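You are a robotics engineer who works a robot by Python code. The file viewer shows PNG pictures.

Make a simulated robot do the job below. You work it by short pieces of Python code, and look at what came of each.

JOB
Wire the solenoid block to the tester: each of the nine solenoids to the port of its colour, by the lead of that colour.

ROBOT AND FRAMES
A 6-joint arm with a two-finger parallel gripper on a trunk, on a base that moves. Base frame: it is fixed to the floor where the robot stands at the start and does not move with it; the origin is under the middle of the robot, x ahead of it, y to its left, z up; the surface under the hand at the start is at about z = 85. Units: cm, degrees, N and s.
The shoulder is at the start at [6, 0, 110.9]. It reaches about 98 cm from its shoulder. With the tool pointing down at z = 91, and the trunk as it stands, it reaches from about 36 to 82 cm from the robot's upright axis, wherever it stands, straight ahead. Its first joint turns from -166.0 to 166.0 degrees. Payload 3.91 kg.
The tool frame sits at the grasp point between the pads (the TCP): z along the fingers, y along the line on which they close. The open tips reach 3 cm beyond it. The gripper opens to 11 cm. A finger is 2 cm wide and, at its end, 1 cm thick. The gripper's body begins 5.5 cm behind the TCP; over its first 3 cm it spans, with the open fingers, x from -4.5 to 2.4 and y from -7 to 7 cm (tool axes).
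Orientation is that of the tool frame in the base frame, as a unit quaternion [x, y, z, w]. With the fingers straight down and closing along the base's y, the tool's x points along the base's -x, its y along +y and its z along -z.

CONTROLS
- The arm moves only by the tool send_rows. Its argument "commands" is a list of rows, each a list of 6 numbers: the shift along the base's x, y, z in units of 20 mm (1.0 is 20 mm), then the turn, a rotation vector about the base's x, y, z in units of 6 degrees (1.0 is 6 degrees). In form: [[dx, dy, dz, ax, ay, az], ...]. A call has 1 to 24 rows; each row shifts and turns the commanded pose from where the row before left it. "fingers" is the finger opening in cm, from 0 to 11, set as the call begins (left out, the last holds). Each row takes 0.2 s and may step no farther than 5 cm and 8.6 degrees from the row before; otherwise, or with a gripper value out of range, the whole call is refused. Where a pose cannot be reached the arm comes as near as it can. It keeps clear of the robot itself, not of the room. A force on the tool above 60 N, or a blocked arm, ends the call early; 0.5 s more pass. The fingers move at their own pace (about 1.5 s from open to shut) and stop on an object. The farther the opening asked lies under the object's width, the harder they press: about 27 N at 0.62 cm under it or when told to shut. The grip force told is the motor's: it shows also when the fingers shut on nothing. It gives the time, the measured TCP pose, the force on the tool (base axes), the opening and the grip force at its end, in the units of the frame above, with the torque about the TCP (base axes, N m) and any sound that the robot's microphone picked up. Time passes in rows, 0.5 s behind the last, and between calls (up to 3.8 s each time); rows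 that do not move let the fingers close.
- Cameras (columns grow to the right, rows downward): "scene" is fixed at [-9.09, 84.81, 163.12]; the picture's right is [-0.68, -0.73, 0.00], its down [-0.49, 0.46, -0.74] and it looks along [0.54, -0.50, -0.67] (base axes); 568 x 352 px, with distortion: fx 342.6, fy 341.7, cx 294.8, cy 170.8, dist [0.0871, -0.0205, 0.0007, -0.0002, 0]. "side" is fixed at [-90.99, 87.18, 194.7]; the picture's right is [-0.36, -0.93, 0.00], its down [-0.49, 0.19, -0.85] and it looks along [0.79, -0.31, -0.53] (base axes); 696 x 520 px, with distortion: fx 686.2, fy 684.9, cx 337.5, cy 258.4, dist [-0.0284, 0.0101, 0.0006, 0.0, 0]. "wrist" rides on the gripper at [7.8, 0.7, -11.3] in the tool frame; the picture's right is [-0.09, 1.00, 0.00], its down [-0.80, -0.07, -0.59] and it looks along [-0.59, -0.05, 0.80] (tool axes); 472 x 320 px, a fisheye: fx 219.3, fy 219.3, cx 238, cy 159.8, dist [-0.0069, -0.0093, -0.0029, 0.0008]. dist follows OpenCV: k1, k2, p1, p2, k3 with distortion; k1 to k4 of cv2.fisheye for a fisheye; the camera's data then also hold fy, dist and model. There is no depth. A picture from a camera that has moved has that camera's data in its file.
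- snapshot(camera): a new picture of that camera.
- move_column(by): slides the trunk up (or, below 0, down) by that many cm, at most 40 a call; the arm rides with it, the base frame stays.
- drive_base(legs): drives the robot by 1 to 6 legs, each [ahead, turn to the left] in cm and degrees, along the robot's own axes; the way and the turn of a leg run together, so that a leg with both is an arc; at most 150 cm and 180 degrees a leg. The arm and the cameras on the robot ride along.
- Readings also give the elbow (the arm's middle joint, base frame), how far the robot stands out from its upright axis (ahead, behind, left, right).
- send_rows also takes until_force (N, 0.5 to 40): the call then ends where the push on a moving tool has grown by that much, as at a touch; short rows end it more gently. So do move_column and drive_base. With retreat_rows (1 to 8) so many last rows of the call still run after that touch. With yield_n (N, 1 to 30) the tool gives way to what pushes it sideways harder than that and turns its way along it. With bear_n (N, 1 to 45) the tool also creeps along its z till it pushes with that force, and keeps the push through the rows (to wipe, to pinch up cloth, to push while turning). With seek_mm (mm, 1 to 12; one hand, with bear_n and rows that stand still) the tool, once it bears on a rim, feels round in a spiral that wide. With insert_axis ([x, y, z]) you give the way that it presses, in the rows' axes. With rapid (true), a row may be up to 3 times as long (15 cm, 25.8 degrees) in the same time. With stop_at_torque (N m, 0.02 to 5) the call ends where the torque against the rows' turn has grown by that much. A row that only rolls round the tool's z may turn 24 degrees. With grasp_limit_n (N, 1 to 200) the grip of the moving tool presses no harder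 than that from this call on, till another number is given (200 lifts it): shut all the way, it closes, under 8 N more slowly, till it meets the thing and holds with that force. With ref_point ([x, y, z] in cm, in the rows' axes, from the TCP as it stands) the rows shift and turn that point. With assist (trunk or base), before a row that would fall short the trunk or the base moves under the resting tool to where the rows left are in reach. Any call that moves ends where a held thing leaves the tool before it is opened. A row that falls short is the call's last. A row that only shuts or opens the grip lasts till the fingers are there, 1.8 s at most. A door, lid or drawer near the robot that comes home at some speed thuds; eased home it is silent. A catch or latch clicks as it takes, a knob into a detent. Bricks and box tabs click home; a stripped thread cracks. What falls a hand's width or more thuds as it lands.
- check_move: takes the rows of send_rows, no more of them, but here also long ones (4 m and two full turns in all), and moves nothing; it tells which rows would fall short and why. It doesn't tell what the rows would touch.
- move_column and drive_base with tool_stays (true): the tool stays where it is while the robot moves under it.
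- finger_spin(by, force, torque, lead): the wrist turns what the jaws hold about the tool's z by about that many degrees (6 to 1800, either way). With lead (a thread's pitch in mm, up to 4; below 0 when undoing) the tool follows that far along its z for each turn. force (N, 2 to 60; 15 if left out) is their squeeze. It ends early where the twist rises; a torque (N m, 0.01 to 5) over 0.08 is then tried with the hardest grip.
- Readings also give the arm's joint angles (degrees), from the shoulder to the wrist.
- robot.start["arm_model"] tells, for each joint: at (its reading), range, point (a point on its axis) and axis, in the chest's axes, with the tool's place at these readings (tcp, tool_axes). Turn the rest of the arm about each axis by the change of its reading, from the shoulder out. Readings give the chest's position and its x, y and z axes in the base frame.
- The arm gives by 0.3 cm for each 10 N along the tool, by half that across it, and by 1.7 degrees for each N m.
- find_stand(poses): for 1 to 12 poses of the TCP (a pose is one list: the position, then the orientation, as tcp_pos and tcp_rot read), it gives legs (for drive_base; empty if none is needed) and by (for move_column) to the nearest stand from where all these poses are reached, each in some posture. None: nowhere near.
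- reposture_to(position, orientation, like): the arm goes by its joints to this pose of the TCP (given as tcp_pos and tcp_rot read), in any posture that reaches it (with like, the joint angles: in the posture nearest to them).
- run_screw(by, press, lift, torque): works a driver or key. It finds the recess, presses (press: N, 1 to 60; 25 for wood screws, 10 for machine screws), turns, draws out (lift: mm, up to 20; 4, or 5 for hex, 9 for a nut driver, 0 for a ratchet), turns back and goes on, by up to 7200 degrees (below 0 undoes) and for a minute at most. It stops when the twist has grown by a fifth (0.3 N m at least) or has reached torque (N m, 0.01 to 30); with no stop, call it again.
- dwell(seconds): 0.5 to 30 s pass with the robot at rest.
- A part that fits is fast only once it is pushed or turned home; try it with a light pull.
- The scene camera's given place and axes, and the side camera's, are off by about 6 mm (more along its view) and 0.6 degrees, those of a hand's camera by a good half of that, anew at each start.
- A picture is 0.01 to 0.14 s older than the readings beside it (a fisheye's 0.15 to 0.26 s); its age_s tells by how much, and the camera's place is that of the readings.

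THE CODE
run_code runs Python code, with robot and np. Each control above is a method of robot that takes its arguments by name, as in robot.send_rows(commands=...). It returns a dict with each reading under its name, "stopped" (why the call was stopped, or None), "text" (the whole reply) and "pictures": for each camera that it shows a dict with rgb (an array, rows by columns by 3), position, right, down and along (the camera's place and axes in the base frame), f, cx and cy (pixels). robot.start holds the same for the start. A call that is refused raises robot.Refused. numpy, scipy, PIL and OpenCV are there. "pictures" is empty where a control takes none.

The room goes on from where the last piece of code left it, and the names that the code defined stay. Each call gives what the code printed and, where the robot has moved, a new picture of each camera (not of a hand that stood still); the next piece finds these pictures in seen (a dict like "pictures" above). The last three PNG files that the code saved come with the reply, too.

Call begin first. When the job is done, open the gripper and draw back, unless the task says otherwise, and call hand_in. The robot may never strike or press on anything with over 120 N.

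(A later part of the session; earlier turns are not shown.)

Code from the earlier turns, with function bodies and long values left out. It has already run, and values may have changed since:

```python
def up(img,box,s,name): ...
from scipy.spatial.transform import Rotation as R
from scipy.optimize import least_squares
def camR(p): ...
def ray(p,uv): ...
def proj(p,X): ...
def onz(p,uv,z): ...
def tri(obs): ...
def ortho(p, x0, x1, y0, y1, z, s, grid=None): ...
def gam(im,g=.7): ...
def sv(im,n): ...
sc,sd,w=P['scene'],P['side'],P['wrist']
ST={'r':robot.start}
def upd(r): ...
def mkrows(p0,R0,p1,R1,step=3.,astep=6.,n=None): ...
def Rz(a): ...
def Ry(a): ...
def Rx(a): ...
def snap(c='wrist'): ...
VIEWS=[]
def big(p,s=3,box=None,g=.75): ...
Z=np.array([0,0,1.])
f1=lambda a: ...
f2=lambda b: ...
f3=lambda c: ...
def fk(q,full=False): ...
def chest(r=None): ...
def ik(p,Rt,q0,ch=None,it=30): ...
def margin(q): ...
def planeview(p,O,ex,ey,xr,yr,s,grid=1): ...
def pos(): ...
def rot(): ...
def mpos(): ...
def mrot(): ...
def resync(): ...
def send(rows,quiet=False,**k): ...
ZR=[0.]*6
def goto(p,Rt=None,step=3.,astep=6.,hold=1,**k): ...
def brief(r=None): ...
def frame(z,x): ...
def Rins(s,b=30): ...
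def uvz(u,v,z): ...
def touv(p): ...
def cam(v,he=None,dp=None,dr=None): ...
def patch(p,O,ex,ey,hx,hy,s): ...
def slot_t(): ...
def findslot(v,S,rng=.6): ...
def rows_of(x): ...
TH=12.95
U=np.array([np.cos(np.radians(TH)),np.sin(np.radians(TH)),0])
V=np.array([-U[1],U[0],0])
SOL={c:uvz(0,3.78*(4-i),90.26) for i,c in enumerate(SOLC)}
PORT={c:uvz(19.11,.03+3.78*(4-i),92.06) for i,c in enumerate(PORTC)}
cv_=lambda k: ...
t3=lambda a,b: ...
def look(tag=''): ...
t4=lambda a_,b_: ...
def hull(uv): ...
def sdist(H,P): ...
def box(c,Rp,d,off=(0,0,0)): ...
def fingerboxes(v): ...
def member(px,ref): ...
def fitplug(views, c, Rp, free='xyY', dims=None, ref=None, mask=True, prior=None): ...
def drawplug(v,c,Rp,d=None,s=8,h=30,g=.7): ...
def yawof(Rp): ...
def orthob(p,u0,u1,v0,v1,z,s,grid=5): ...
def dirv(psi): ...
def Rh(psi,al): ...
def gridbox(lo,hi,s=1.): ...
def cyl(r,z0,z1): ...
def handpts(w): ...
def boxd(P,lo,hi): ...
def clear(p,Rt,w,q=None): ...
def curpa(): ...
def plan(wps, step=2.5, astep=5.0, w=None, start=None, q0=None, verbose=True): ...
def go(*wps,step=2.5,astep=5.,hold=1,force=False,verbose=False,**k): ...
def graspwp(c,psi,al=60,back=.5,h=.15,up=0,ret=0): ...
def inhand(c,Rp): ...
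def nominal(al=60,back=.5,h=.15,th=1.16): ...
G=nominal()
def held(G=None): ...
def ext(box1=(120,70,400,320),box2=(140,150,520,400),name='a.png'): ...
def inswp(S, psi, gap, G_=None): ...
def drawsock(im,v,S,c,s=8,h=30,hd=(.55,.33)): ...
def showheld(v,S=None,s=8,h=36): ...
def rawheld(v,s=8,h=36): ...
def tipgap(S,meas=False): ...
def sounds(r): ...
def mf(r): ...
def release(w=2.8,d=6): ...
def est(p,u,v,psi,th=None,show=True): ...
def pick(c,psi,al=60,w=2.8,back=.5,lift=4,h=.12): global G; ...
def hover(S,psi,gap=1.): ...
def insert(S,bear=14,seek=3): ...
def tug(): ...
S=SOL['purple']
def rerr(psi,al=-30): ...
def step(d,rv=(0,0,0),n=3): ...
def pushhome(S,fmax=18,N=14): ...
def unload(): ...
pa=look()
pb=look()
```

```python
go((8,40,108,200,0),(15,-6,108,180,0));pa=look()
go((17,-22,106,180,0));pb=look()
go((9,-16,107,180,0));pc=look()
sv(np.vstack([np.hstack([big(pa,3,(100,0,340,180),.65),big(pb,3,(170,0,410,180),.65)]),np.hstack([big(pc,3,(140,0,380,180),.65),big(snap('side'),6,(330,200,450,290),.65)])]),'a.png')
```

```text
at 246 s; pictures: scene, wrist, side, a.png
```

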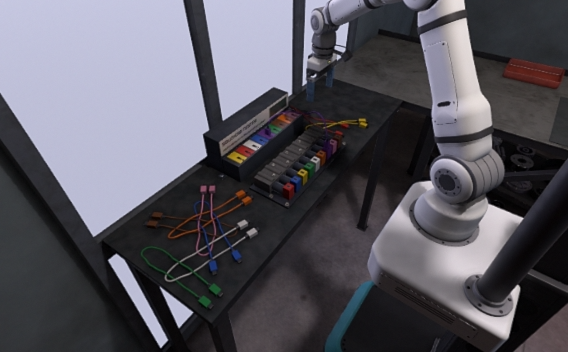

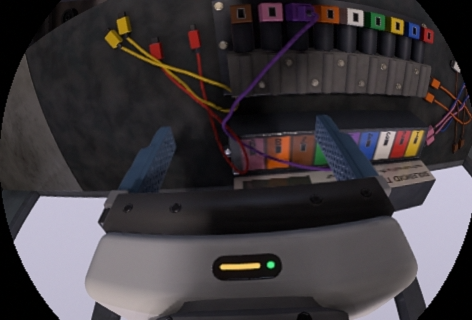

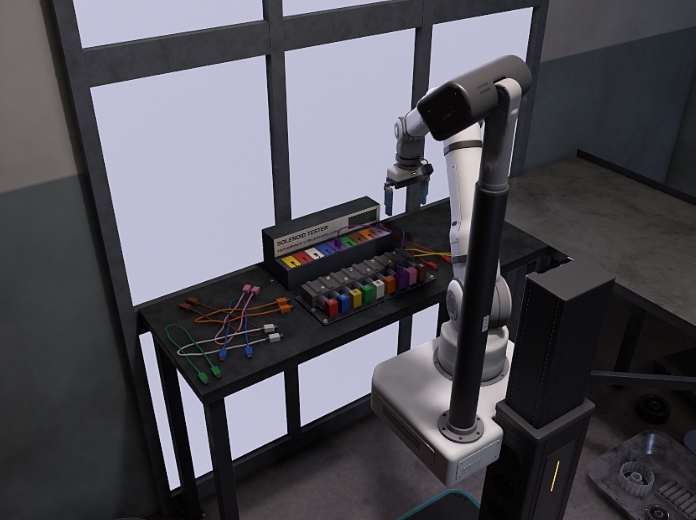

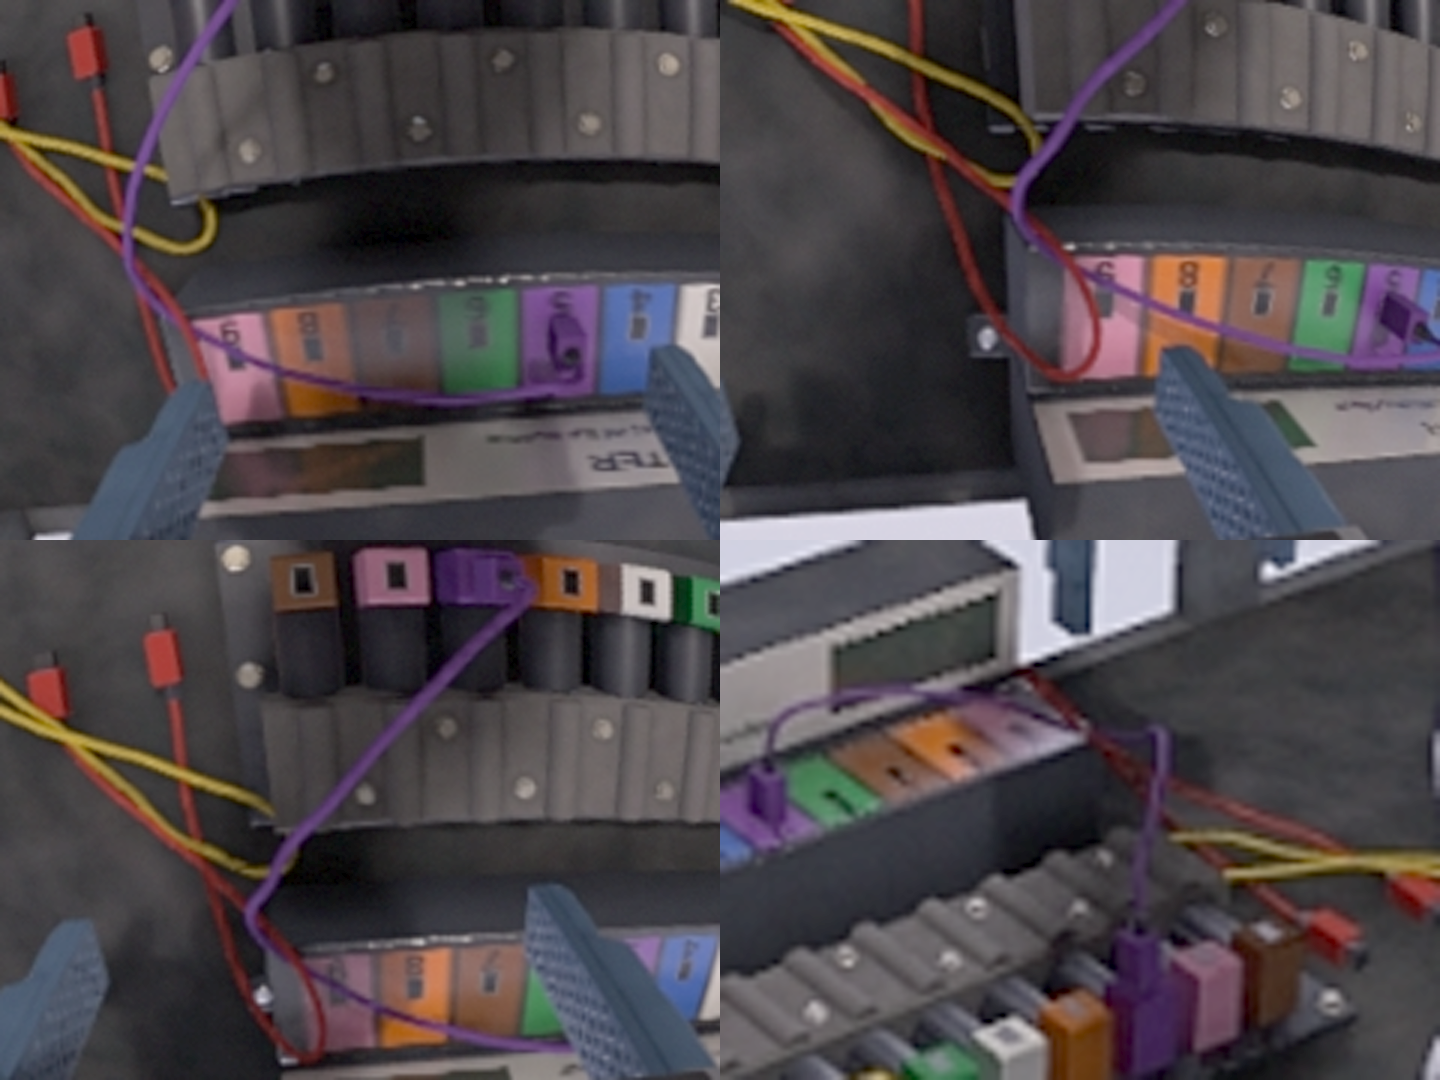

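```python
go((6,-30,102,180,0),(3,-33,97,180,0));p=look()
sv(orthob(p,-8,20,-60,-14,85.6,24),'a.png')
```

```text
at 249 s; pictures: scene, wrist, side, a.png
```

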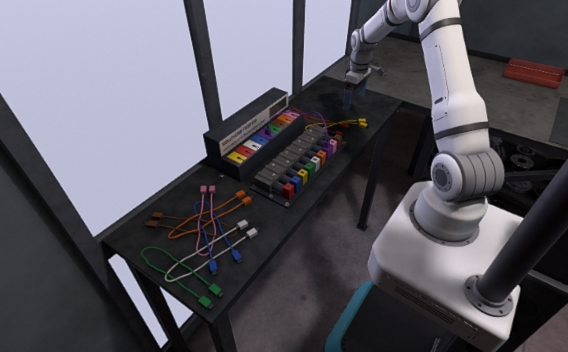

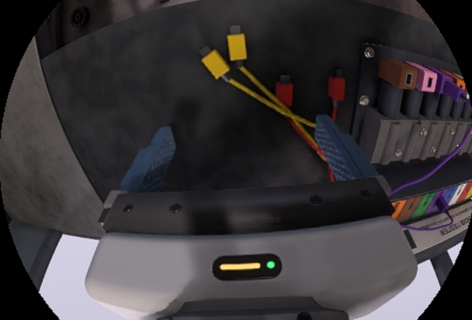

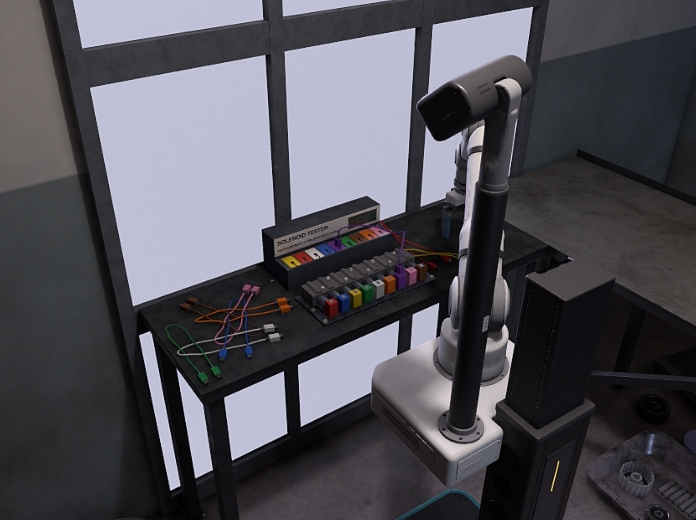

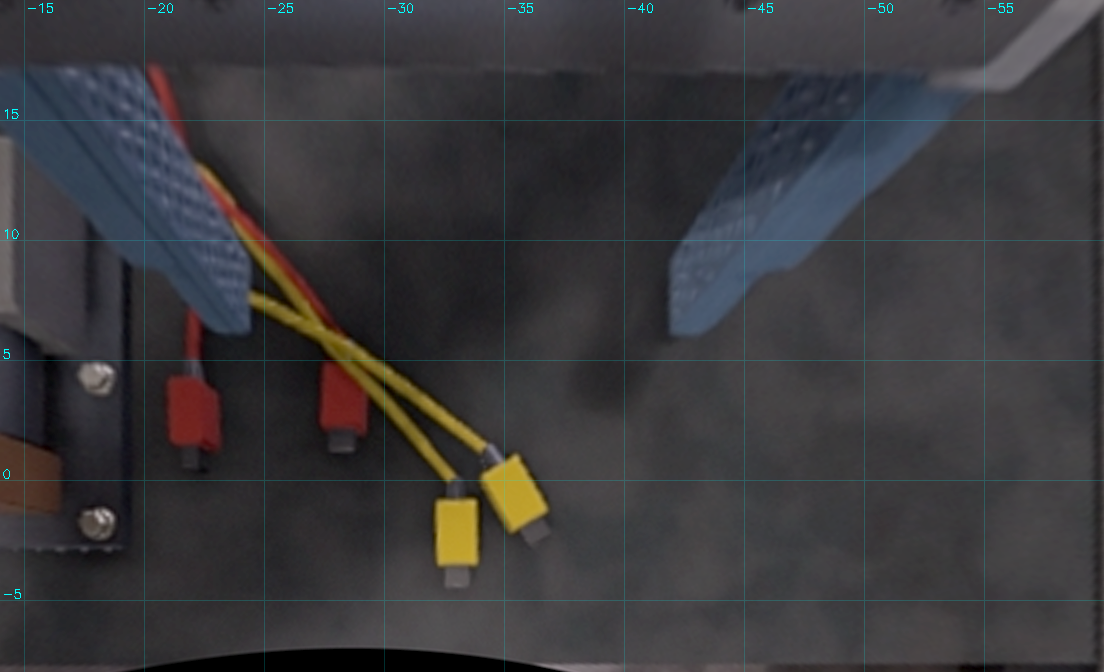

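```python
c1,ps1=est(p,-2.1,-33,180);c2,ps2=est(p,-.6,-35.4,213)
def toppick(c,psi,al=0,back=.3,w=2.8,side=0,h=.15,refit=True):
    global G
    n=np.cross(Z,dirv(psi))
    go(graspwp(c+side*n,psi,al,back,up=3),fingers=5,hold=2);p=look();i0=drawplug(p,c,Rz(TH+psi),s=6,h=28)
    if refit:
        c1,Rp,d,e=fitplug([p],c,Rz(TH+psi),'xy');print('refit',touv(c1)-touv(c),round(e,3));i0=drawplug(p,c1,Rp,s=6,h=28)
        if np.linalg.norm(c1-c)>.6: sv(i0,'b.png');raise RuntimeError('plug not where expected')
        c=c1
    go(graspwp(c+side*n,psi,al,back,up=2),fingers=w,hold=3)
    r=go(graspwp(c+side*n,psi,al,back,h),step=.3,until_force=3);G=nominal(al,back,h);p1=look()
    sv(np.hstack([i0,showheld(p1,s=6,h=28)]),'b.png')
    if r['stopped']: brief();raise RuntimeError('touched')
    send([ZR]*3,fingers=0);brief()
toppick(c2,ps2,back=-1.15,w=2.4,side=.15)
go((None,None,89.5,None,None),step=1)
go((-1,-50,90,225,0),step=1.2);p=look()
ext((260,60,410,180),(350,170,520,290))
```

```text
plug [ -2.14 -33.08  85.58] 178.3 0.27
plug [ -0.61 -35.36  85.58] 211.8 0.204
refit [0.16 0.2  0.  ] 0.287
STOP: stopped in row 5: the force on the tool changed by as much as was asked; the commanded pose now lies on the row's line, as far along as the tool got
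t 253.1 pos [54.87, -13.89, 89.31] F [-0.3, -0.1, 2.0] w 2.43 gf 0.0 J [45.1, 46.3, 0.0, 94.0, -0.2, 39.9, -78.0] stop stopped in row 5: the force on the tool changed by as much as was asked; the commanded pose now lies on the row's line, as far along as the tool got
   > stopped in row 5: the force on the tool changed by as much as was asked; the commanded pose now lies on the row's line, as far along as the tool got
Traceback (most recent call last):
  File "code35", line 16, in <module>
    toppick(c2,ps2,back=-1.15,w=2.4,side=.15)
    ~~~~~~~^^^^^^^^^^^^^^^^^^^^^^^^^^^^^^^^^^
  File "code35", line 14, in toppick
    if r['stopped']: brief();raise RuntimeError('touched')
                             ^^^^^^^^^^^^^^^^^^^^^^^^^^^^^
RuntimeError: touched
at 253 s; pictures: scene, wrist, side, b.png
```

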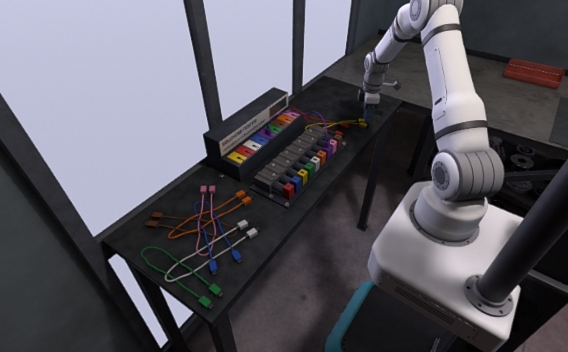

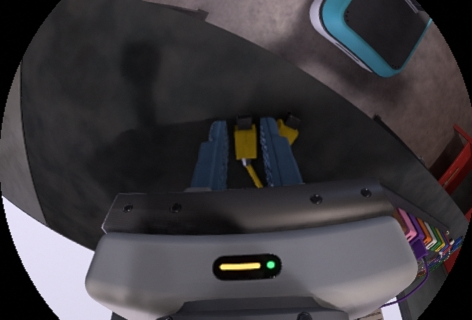

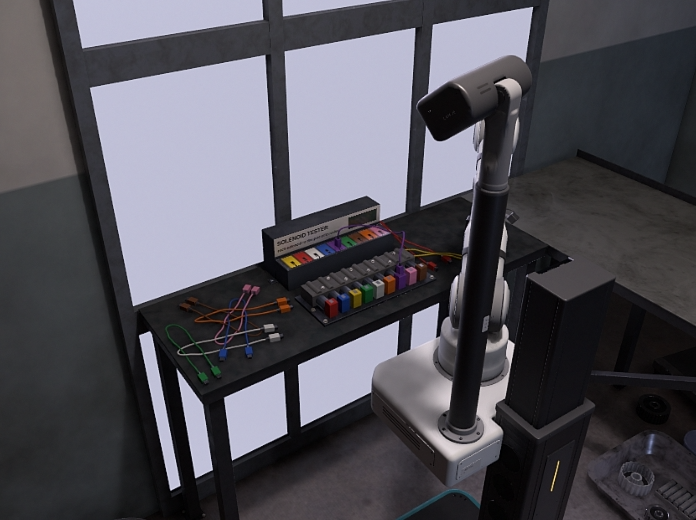

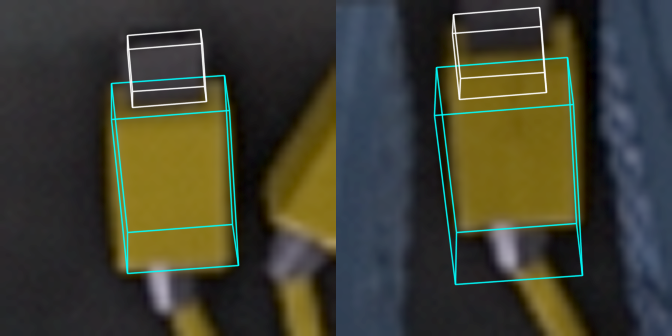

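```python
n=np.cross(Z,dirv(ps2))
goto(pos()+.5*Z);goto(pos()+.25*n+.25*dirv(ps2))
r=goto(np.r_[pos()[:2],88.15],step=.2,until_force=3,quiet=True);brief();p=look();sv(big(p,6,(200,90,320,190)),'b.png')
if not r['stopped']:
    send([ZR]*3,fingers=0);brief()
    go((None,None,89.5,None,None),step=1)
    go((-1,-50,90,225,0),step=1.2)
    ext((260,60,410,180),(350,170,520,290))
```

```text
t 256.3 pos [54.75, -14.14, 88.08] F [-1.0, -0.2, 0.2] w 2.43 gf 0.0 J [45.3, 47.7, 0.0, 93.6, -0.2, 38.9, -78.2] stop None
t 257.5 pos [54.76, -14.15, 88.06] F [-0.4, -0.4, 1.2] w 1.52 gf 27.5 J [45.4, 47.7, 0.0, 93.6, -0.2, 38.9, -78.2] stop None
   > mean force: [-0.02, 0.04, 0.22]
at 262 s; pictures: scene, wrist, side, b.png, a.png
```

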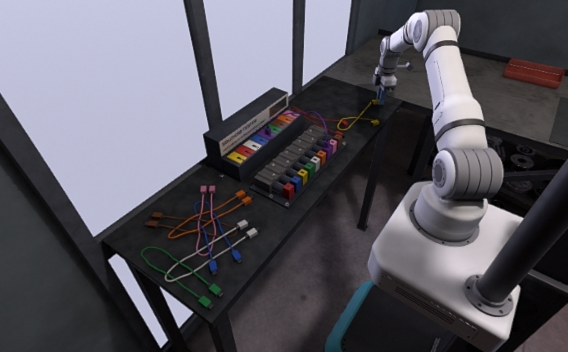

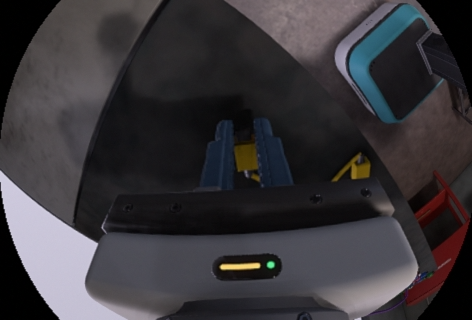

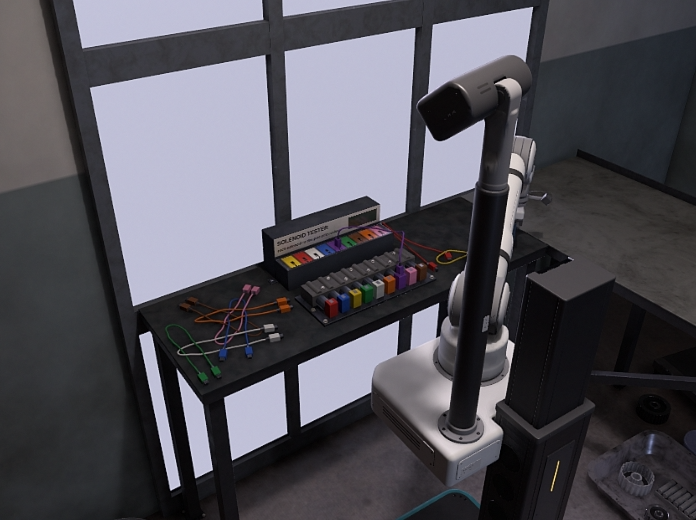

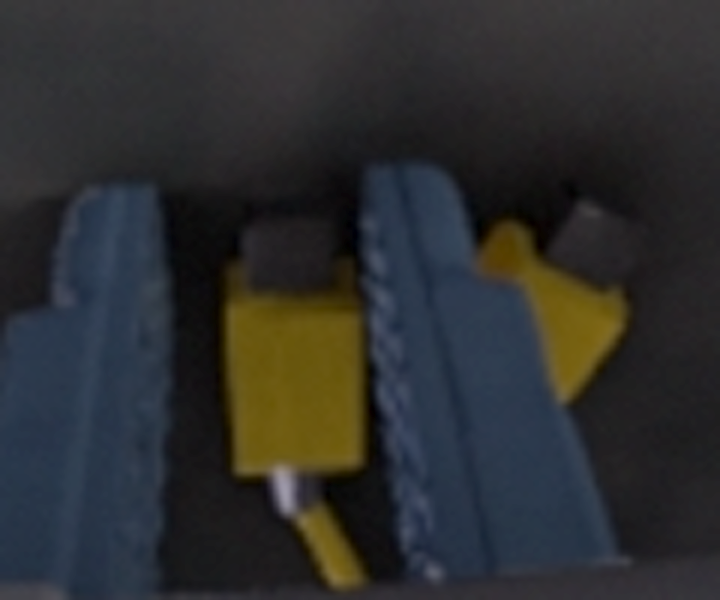

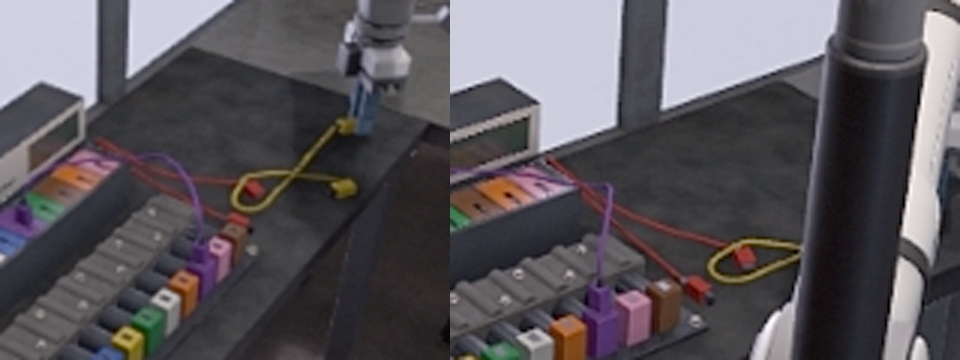

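```python
go((2,-56,90,250,0),step=1.2)
r=go((None,None,88.15,None,None),step=.3,until_force=3)
send([ZR]*3,fingers=3);go((None,None,97,None,None),step=1.5)
go((5,-40,101,180,0),fingers=11);p=look();sv(orthob(p,-8,20,-60,-14,85.6,24),'a.png')
```

```text
at 272 s; pictures: scene, wrist, side, a.png
```

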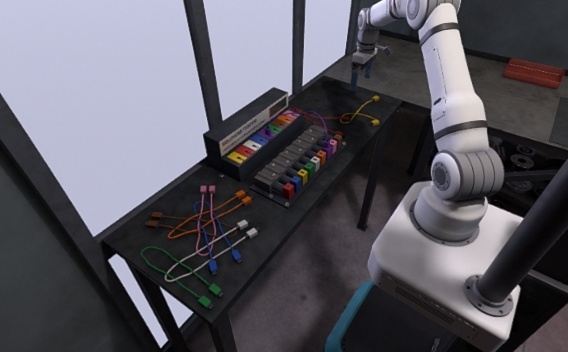

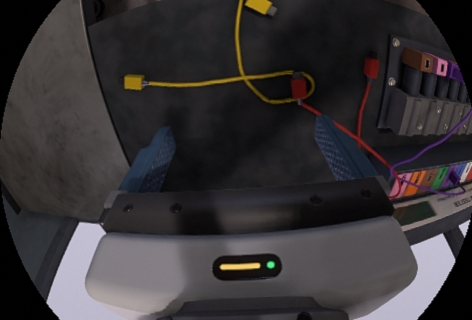

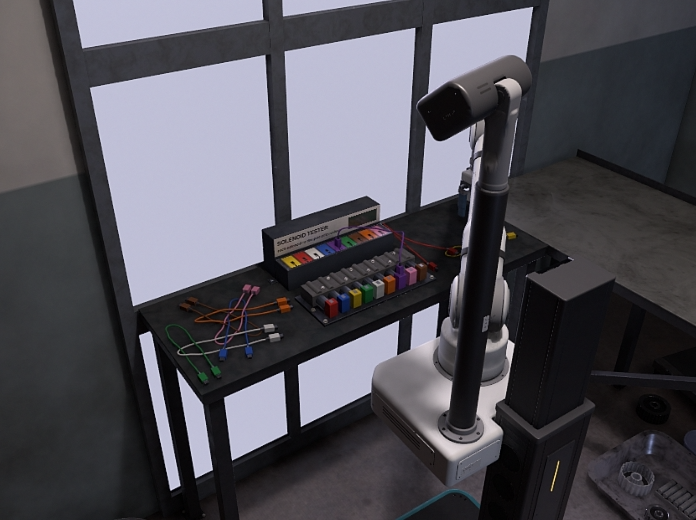

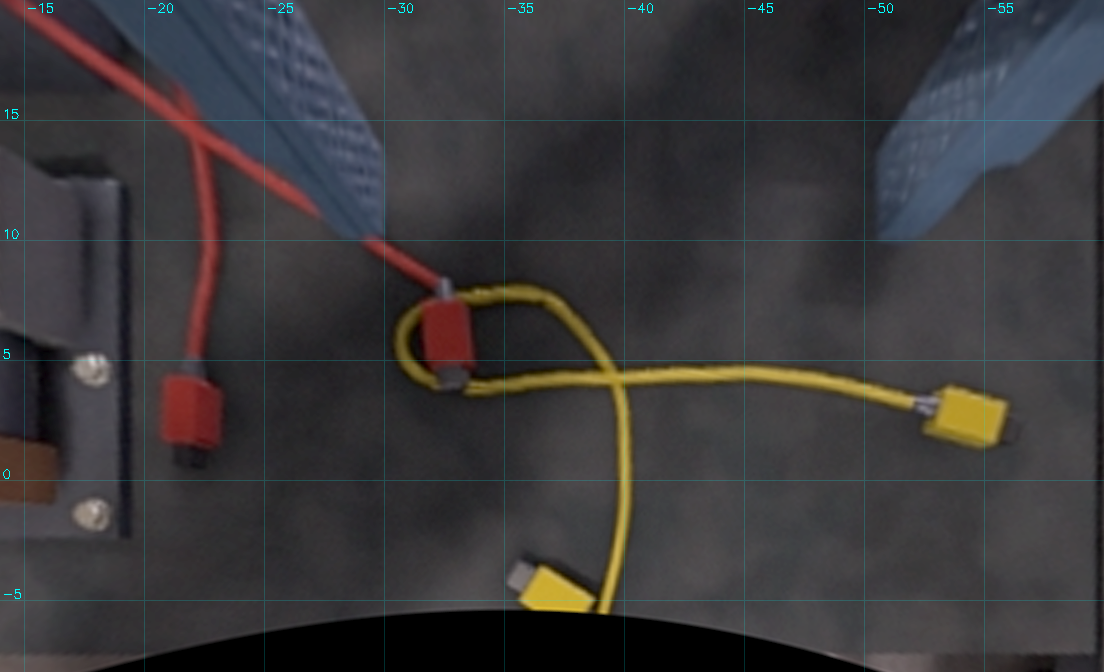

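```python
cA,psi=est(p,2.6,-54.3,258)
go((6,-48,102,psi,30),graspwp(cA,psi,60,up=7),verbose=True)
pick(cA,psi)
go((5,-48,98,250,45),(6,-40,112,225,30),step=1.2,verbose=True)
ext((260,30,410,180),(350,140,520,290))
```

```text
plug [  2.6  -54.26  85.58] 255.2 0.122
plan ok n 23 margin 45 err 0.00 jump 9 minJ6 48 q [ 38.  58.   0.  79. -84.  52. -52.] {}
refit [ 0.1  -0.28  0.  ] 0.29
plan ok n 6 margin 53 err 0.00 jump 1 minJ6 52 q [ 38.  65.   0.  76. -88.  52. -47.] {'bump-bench': 1.4, 'fing-bench': 0.1}
t 282.9 pos [63.01, -28.56, 91.53] F [-0.3, 0.1, -0.1] w 1.49 gf 26.6 J [38.6, 60.7, 0.0, 78.0, -85.7, 51.7, -49.8] stop None
plan ok n 21 margin 35 err 0.00 jump 4 minJ6 51 q [ 34.  44.   0.  63. -30.  80. -73.] {}
at 288 s; pictures: scene, wrist, side, b.png, a.png
```

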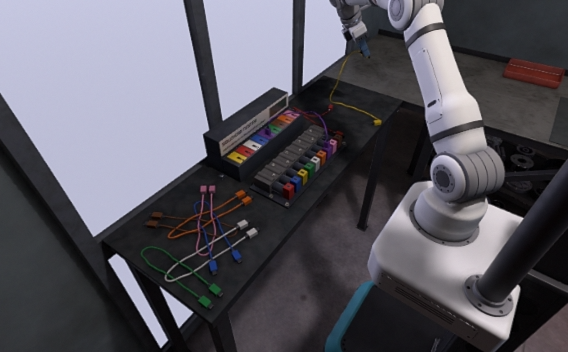

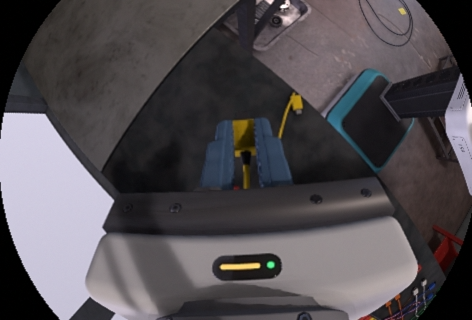

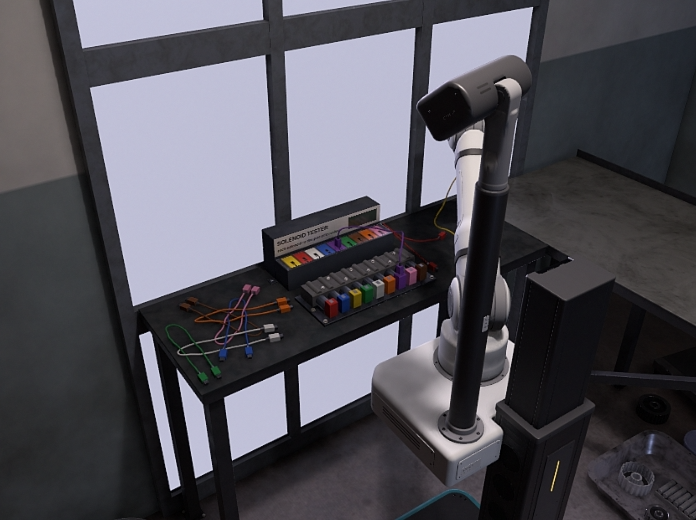

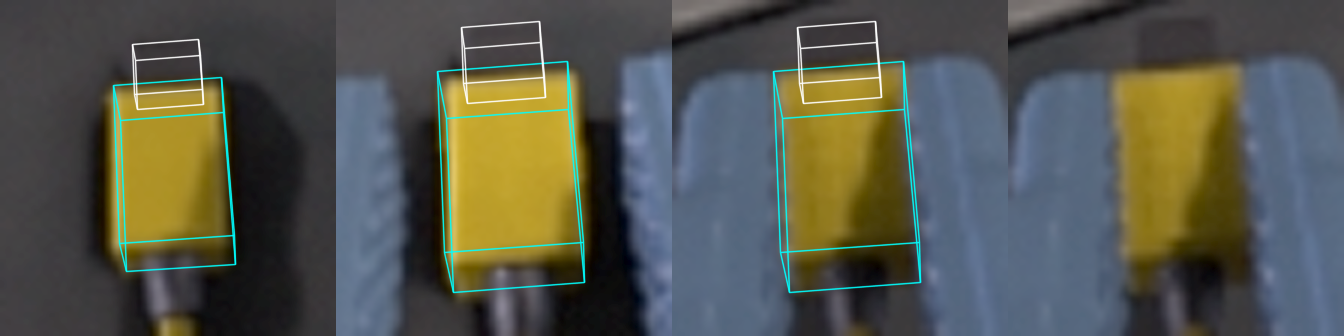

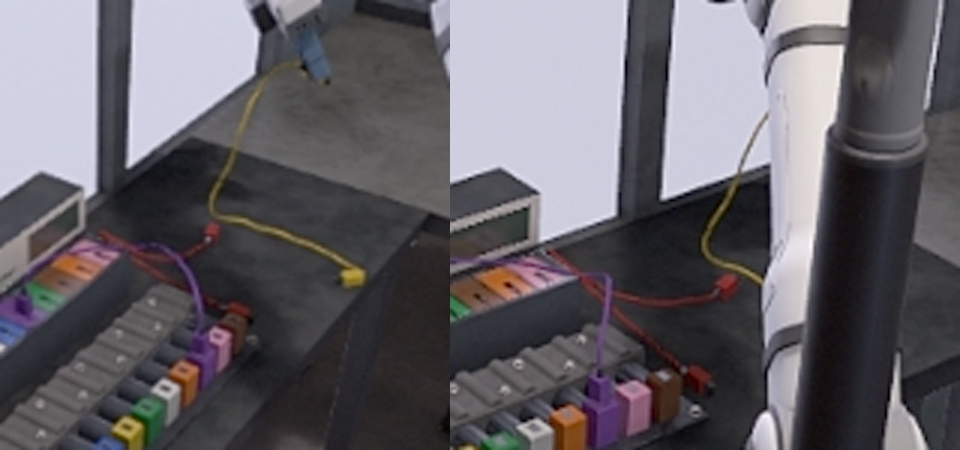

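```python
go((2,-40,130,200,30),(-3,-36,150,180,30),step=1.5,verbose=True)
upd(robot.dwell(seconds=2))
ext((230,0,450,200),(330,30,560,300))
```

```text
PLAN BAD n 27 margin -37 err 9.86 jump 12 minJ6 83 q [ 39.  49.   0.  -1. -26. 152. -58.] {}
Traceback (most recent call last):
  File "code39", line 2, in <module>
    go((2,-40,130,200,30),(-3,-36,150,180,30),step=1.5,verbose=True)
    ~~^^^^^^^^^^^^^^^^^^^^^^^^^^^^^^^^^^^^^^^^^^^^^^^^^^^^^^^^^^^^^^
  File "code19", line 46, in go
    if not(ok or force): raise RuntimeError('bad plan')
                         ^^^^^^^^^^^^^^^^^^^^^^^^^^^^^^
RuntimeError: bad plan
at 288 s; pictures: none, as the robot has not moved
```

```python
go((0,-40,125,195,0),(-5,-36,147,170,-30),step=1.5,verbose=True)
upd(robot.dwell(seconds=2))
ext((230,0,450,200),(330,30,560,300))
```

```text
plan ok n 26 margin 24 err 0.00 jump 3 minJ6 82 q [ 55.  16.   0.  54.  21.  89. -43.] {}
at 296 s; pictures: scene, wrist, side, a.png
```

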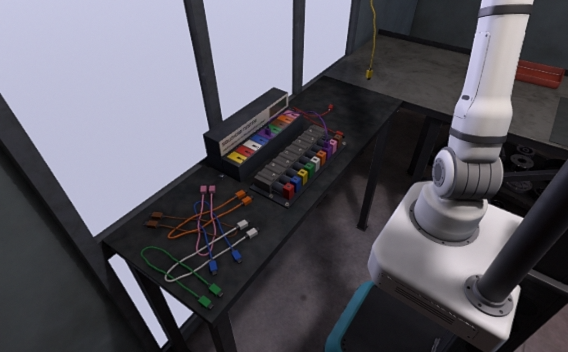

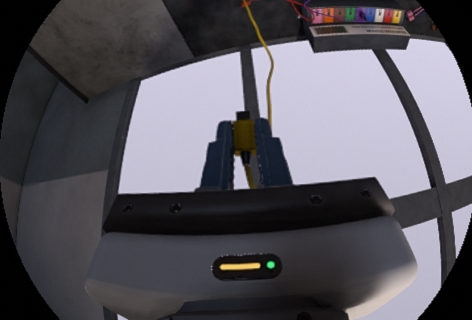

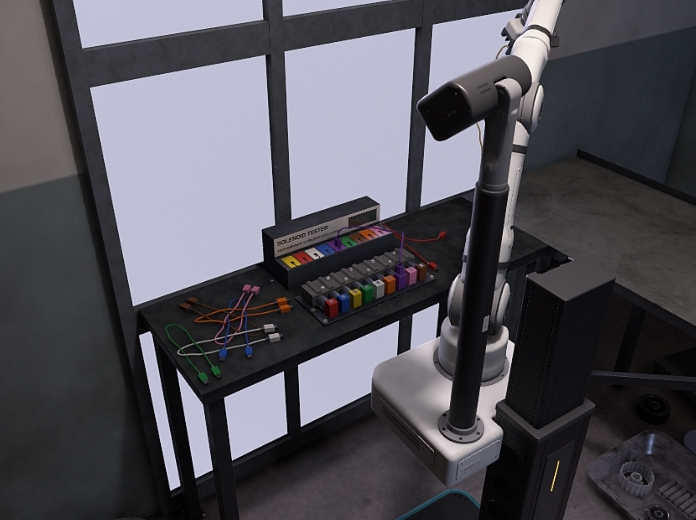

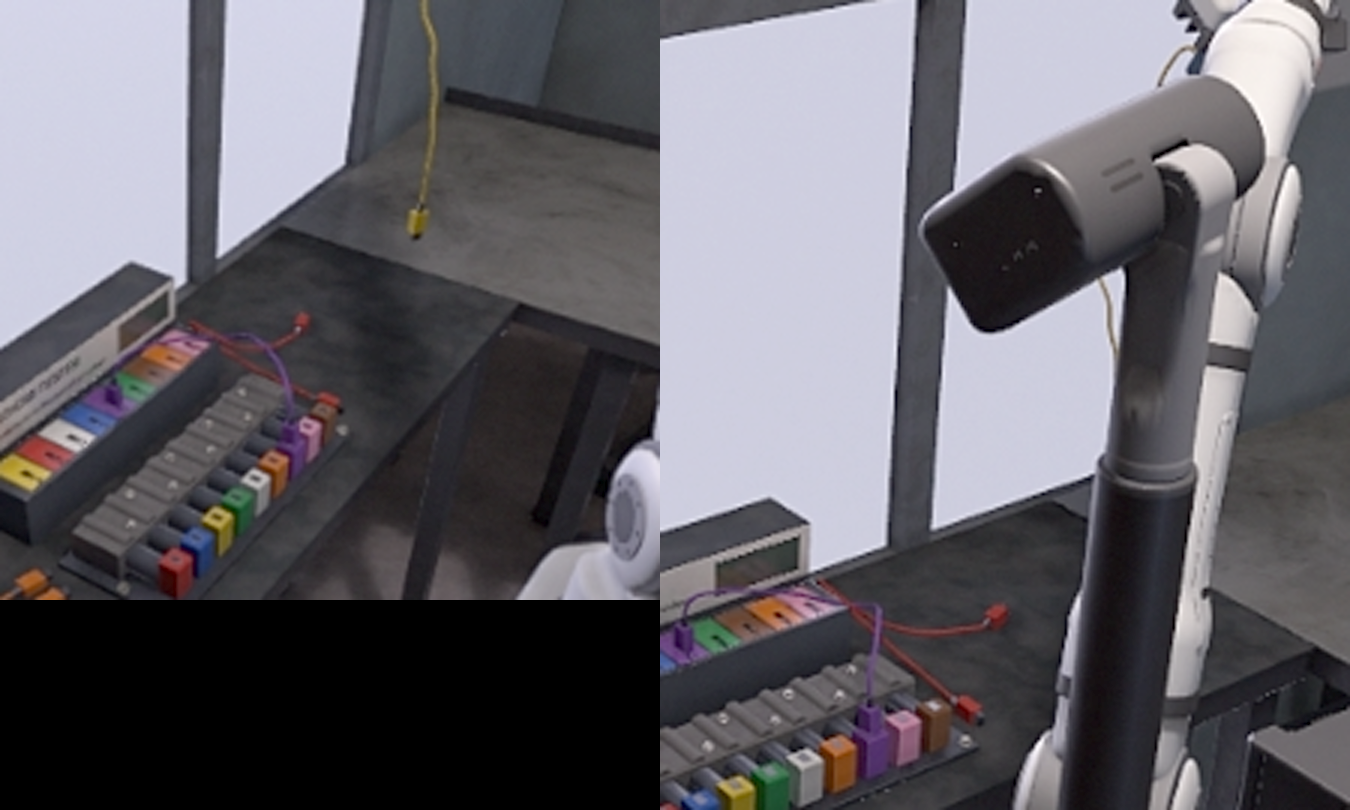

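```python
s=snap('scene');print([touv(onz(s,(369,74),z))[0] for z in(96,100,104)])
go((-7,-20,148,180,-30),(-7,10,148,180,-30),(-7,25,146,180,-30),step=1.5,verbose=True)
upd(robot.dwell(seconds=3))
ext((140,0,360,260),(200,100,420,360))
```

```text
[array([  7.61, -53.26,  96.  ]), array([  4.67, -45.66, 100.  ]), array([  1.73, -38.05, 104.  ])]
plan ok n 42 margin 27 err 0.00 jump 4 minJ6 79 q [-40. -11.   0.  87. -18.  81.  37.] {}
at 309 s; pictures: scene, wrist, side, a.png
```

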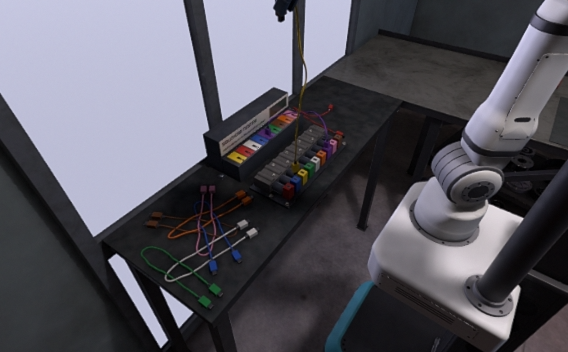

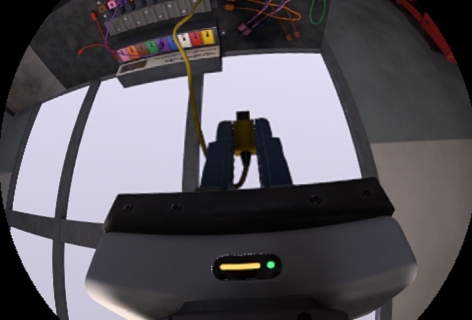

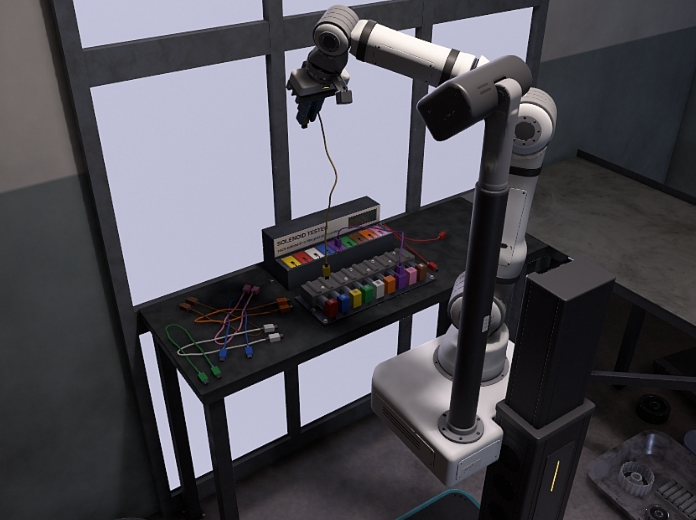

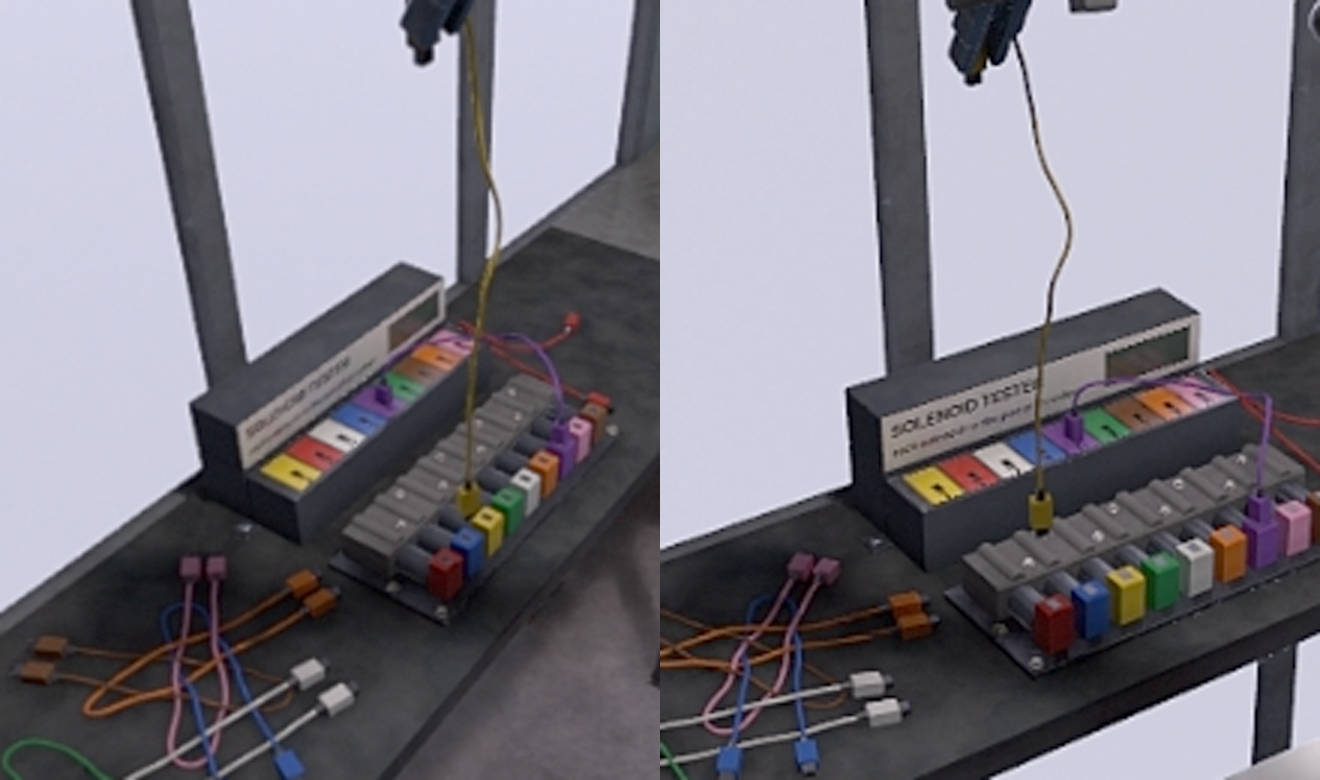

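```python
pa=VIEWS[[i for i,v in enumerate(VIEWS) if np.linalg.norm(touv(v['tcp'])-[8,43,95])<1][0]]
g1,_=est(pa,-3.7,54,180);g2,_=est(pa,-3.5,50.6,180);b1,_=est(pa,1.2,46.2,150)
KP=[(SOL['red'],(676,467),(576,366)),(SOL['brown'],(874,264),(846,256)),(PORT['yellow'],(479,352),(459,250)),(PORT['pink'],(697,179),(721,152)),(uvz(-1.95,-32.85,85.6),(972,219),(991,247)),(g1,(339,927),(189,591)),(g2,(380,876),(228,573)),(b1,(372,783),(249,522)),(uvz(3.98,-46.47,85.6),(981,142),(1052,186))]
FIX={}
for nm,p_,f,k in(('scene',sc,f1,1),('side',sd,f2,2)):
    def mk(x,p_=p_):
        q=dict(p_);q['position']=p_['position']+x[:3];q['right'],q['down'],q['along']=R.from_rotvec(x[3:]).apply(camR(p_));return q
    s_=least_squares(lambda x:np.r_[((proj(mk(x),[o[0] for o in KP])-np.array([f(o[k]) for o in KP]))/.4).ravel(),x[:3]/.7,x[3:]/.01],np.zeros(6))
    FIX[nm]={a_:mk(s_.x)[a_] for a_ in('position','right','down','along')};print(nm,s_.x[:3],np.degrees(s_.x[3:]),s_.fun[:18].std()*.4)
def snapx(c): p=dict(snap(c));p.update(FIX[c]);return p
def tri2(a_,b_,box1,box2,s=3):
    X,e=tri([(snapx('scene'),(box1[0]+(a_[0]+.5)/s-.5,box1[1]+(a_[1]+.5)/s-.5)),(snapx('side'),(box2[0]+(b_[0]-(box1[2]-box1[0])*s+.5)/s-.5,box2[1]+(b_[1]+.5)/s-.5))]);print(touv(X),e);return X
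X=tri2((468,498),(1041,512),(140,0,360,260),(200,100,420,360))
print(touv(pos()))
```

```text
plug [-3.72 53.75 85.58] 179.4 0.105
plug [-3.5  50.35 85.58] 177.7 0.094
plug [ 1.27 46.07 85.58] 146.3 0.092
scene [-1.14 -0.18  0.47] [-0.24  0.58  0.65] 0.565747645810706
side [-0.77 -0.29 -0.15] [0.08 0.11 0.41] 0.7832077033624588
[ -6.16  20.32 104.88] [array([-0.2,  0.7]), array([ 0.4, -0.7])]
[ -7.02  25.   146.01]
at 310 s; pictures: none, as the robot has not moved
```

```python
go((-5,30.7,133,180,-30),step=1.,verbose=True);upd(robot.dwell(seconds=2))
go((-5,30.7,128.5,180,-30),(0,30.5,126,180,-30),(8,30,121,180,-30),(16,29,113,180,-30),step=.8,verbose=True)
ext((140,60,360,280),(170,150,400,370))
```

```text
plan ok n 15 margin 36 err 0.00 jump 1 minJ6 63 q [-45.  -7.   0. 103. -23.  63.  50.] {}
plan ok n 40 margin 37 err 0.01 jump 1 minJ6 34 q [-27.  23.   0.  98. -23.  34.  42.] {}
at 325 s; pictures: scene, wrist, side, a.png
```

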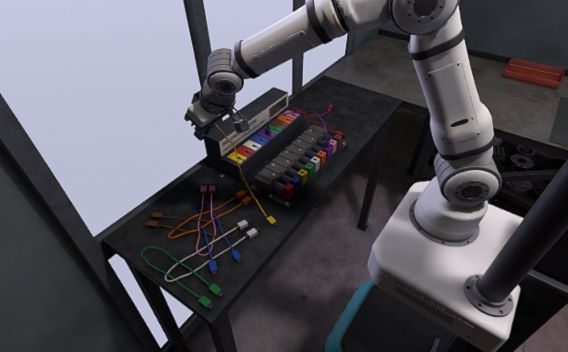

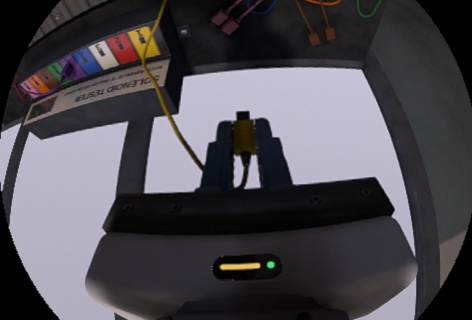

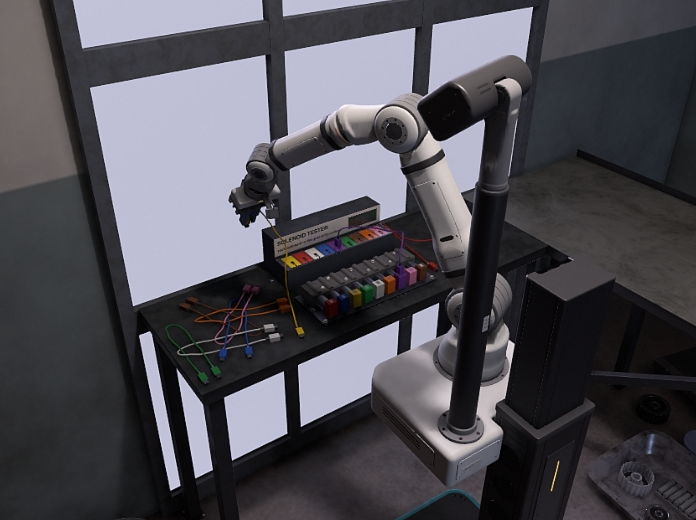

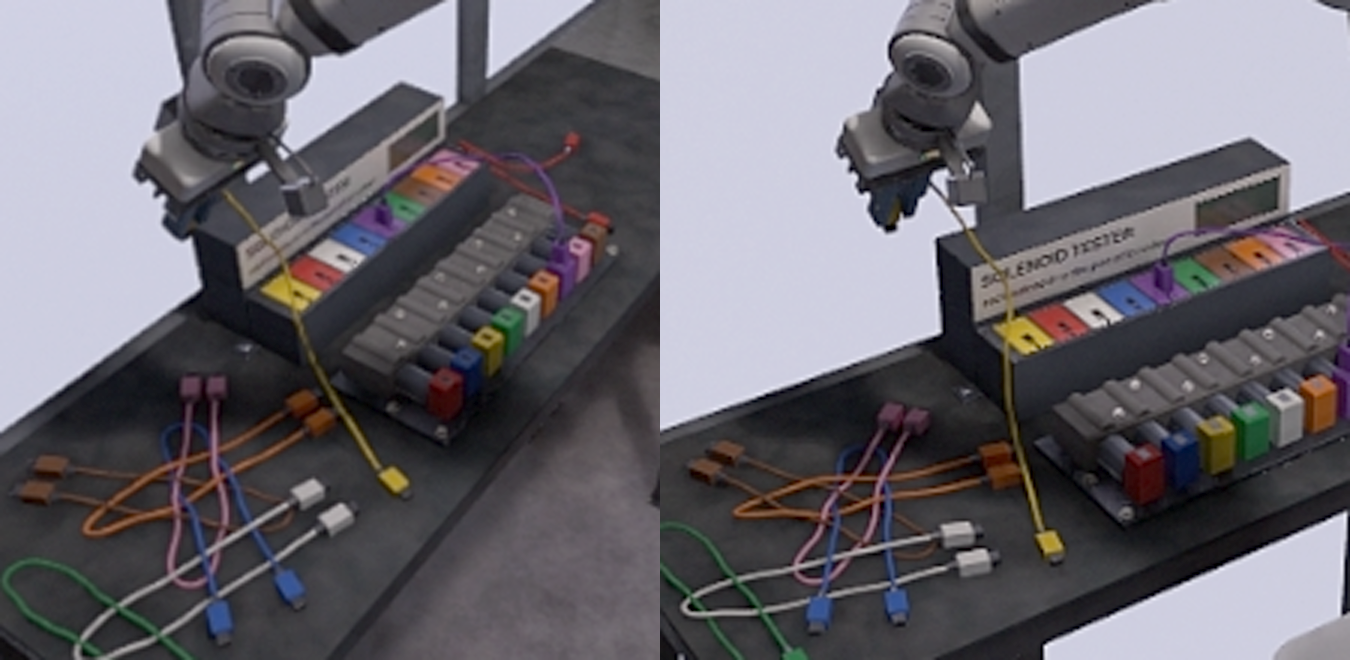

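```python
S=PORT['yellow'];AIM=-.18
def hover(S,psi,gap=1.):
    Sa=S+AIM*dirv(psi)
    go(inswp(Sa,psi,gap+2.5),step=1.5,astep=4);go(inswp(Sa,psi,gap),step=1,hold=2)
    p=look();sv(np.hstack([showheld(p,S,s=6,h=42),big(p,3,(150,0,330,168),.65)]),'b.png');return p
go((17,24,107,120,-30),(18,19,103,90,-30),step=1.2,verbose=True)
p=hover(S,90);brief()
ext((170,90,330,250),(220,190,380,350))
```

```text
plan ok n 18 margin 42 err 0.00 jump 7 minJ6 36 q [-23.  44.   0.  78. -29.  73. 124.] {}
t 330.8 pos [62.86, 42.3, 97.71] F [-0.1, -0.3, 0.2] w 1.49 gf 26.6 J [-20.6, 48.1, 0.0, 79.1, -31.0, 67.0, 125.2] stop None
   > mean force: [-0.23, 0.12, -0.29]
at 331 s; pictures: scene, wrist, side, b.png, a.png
```

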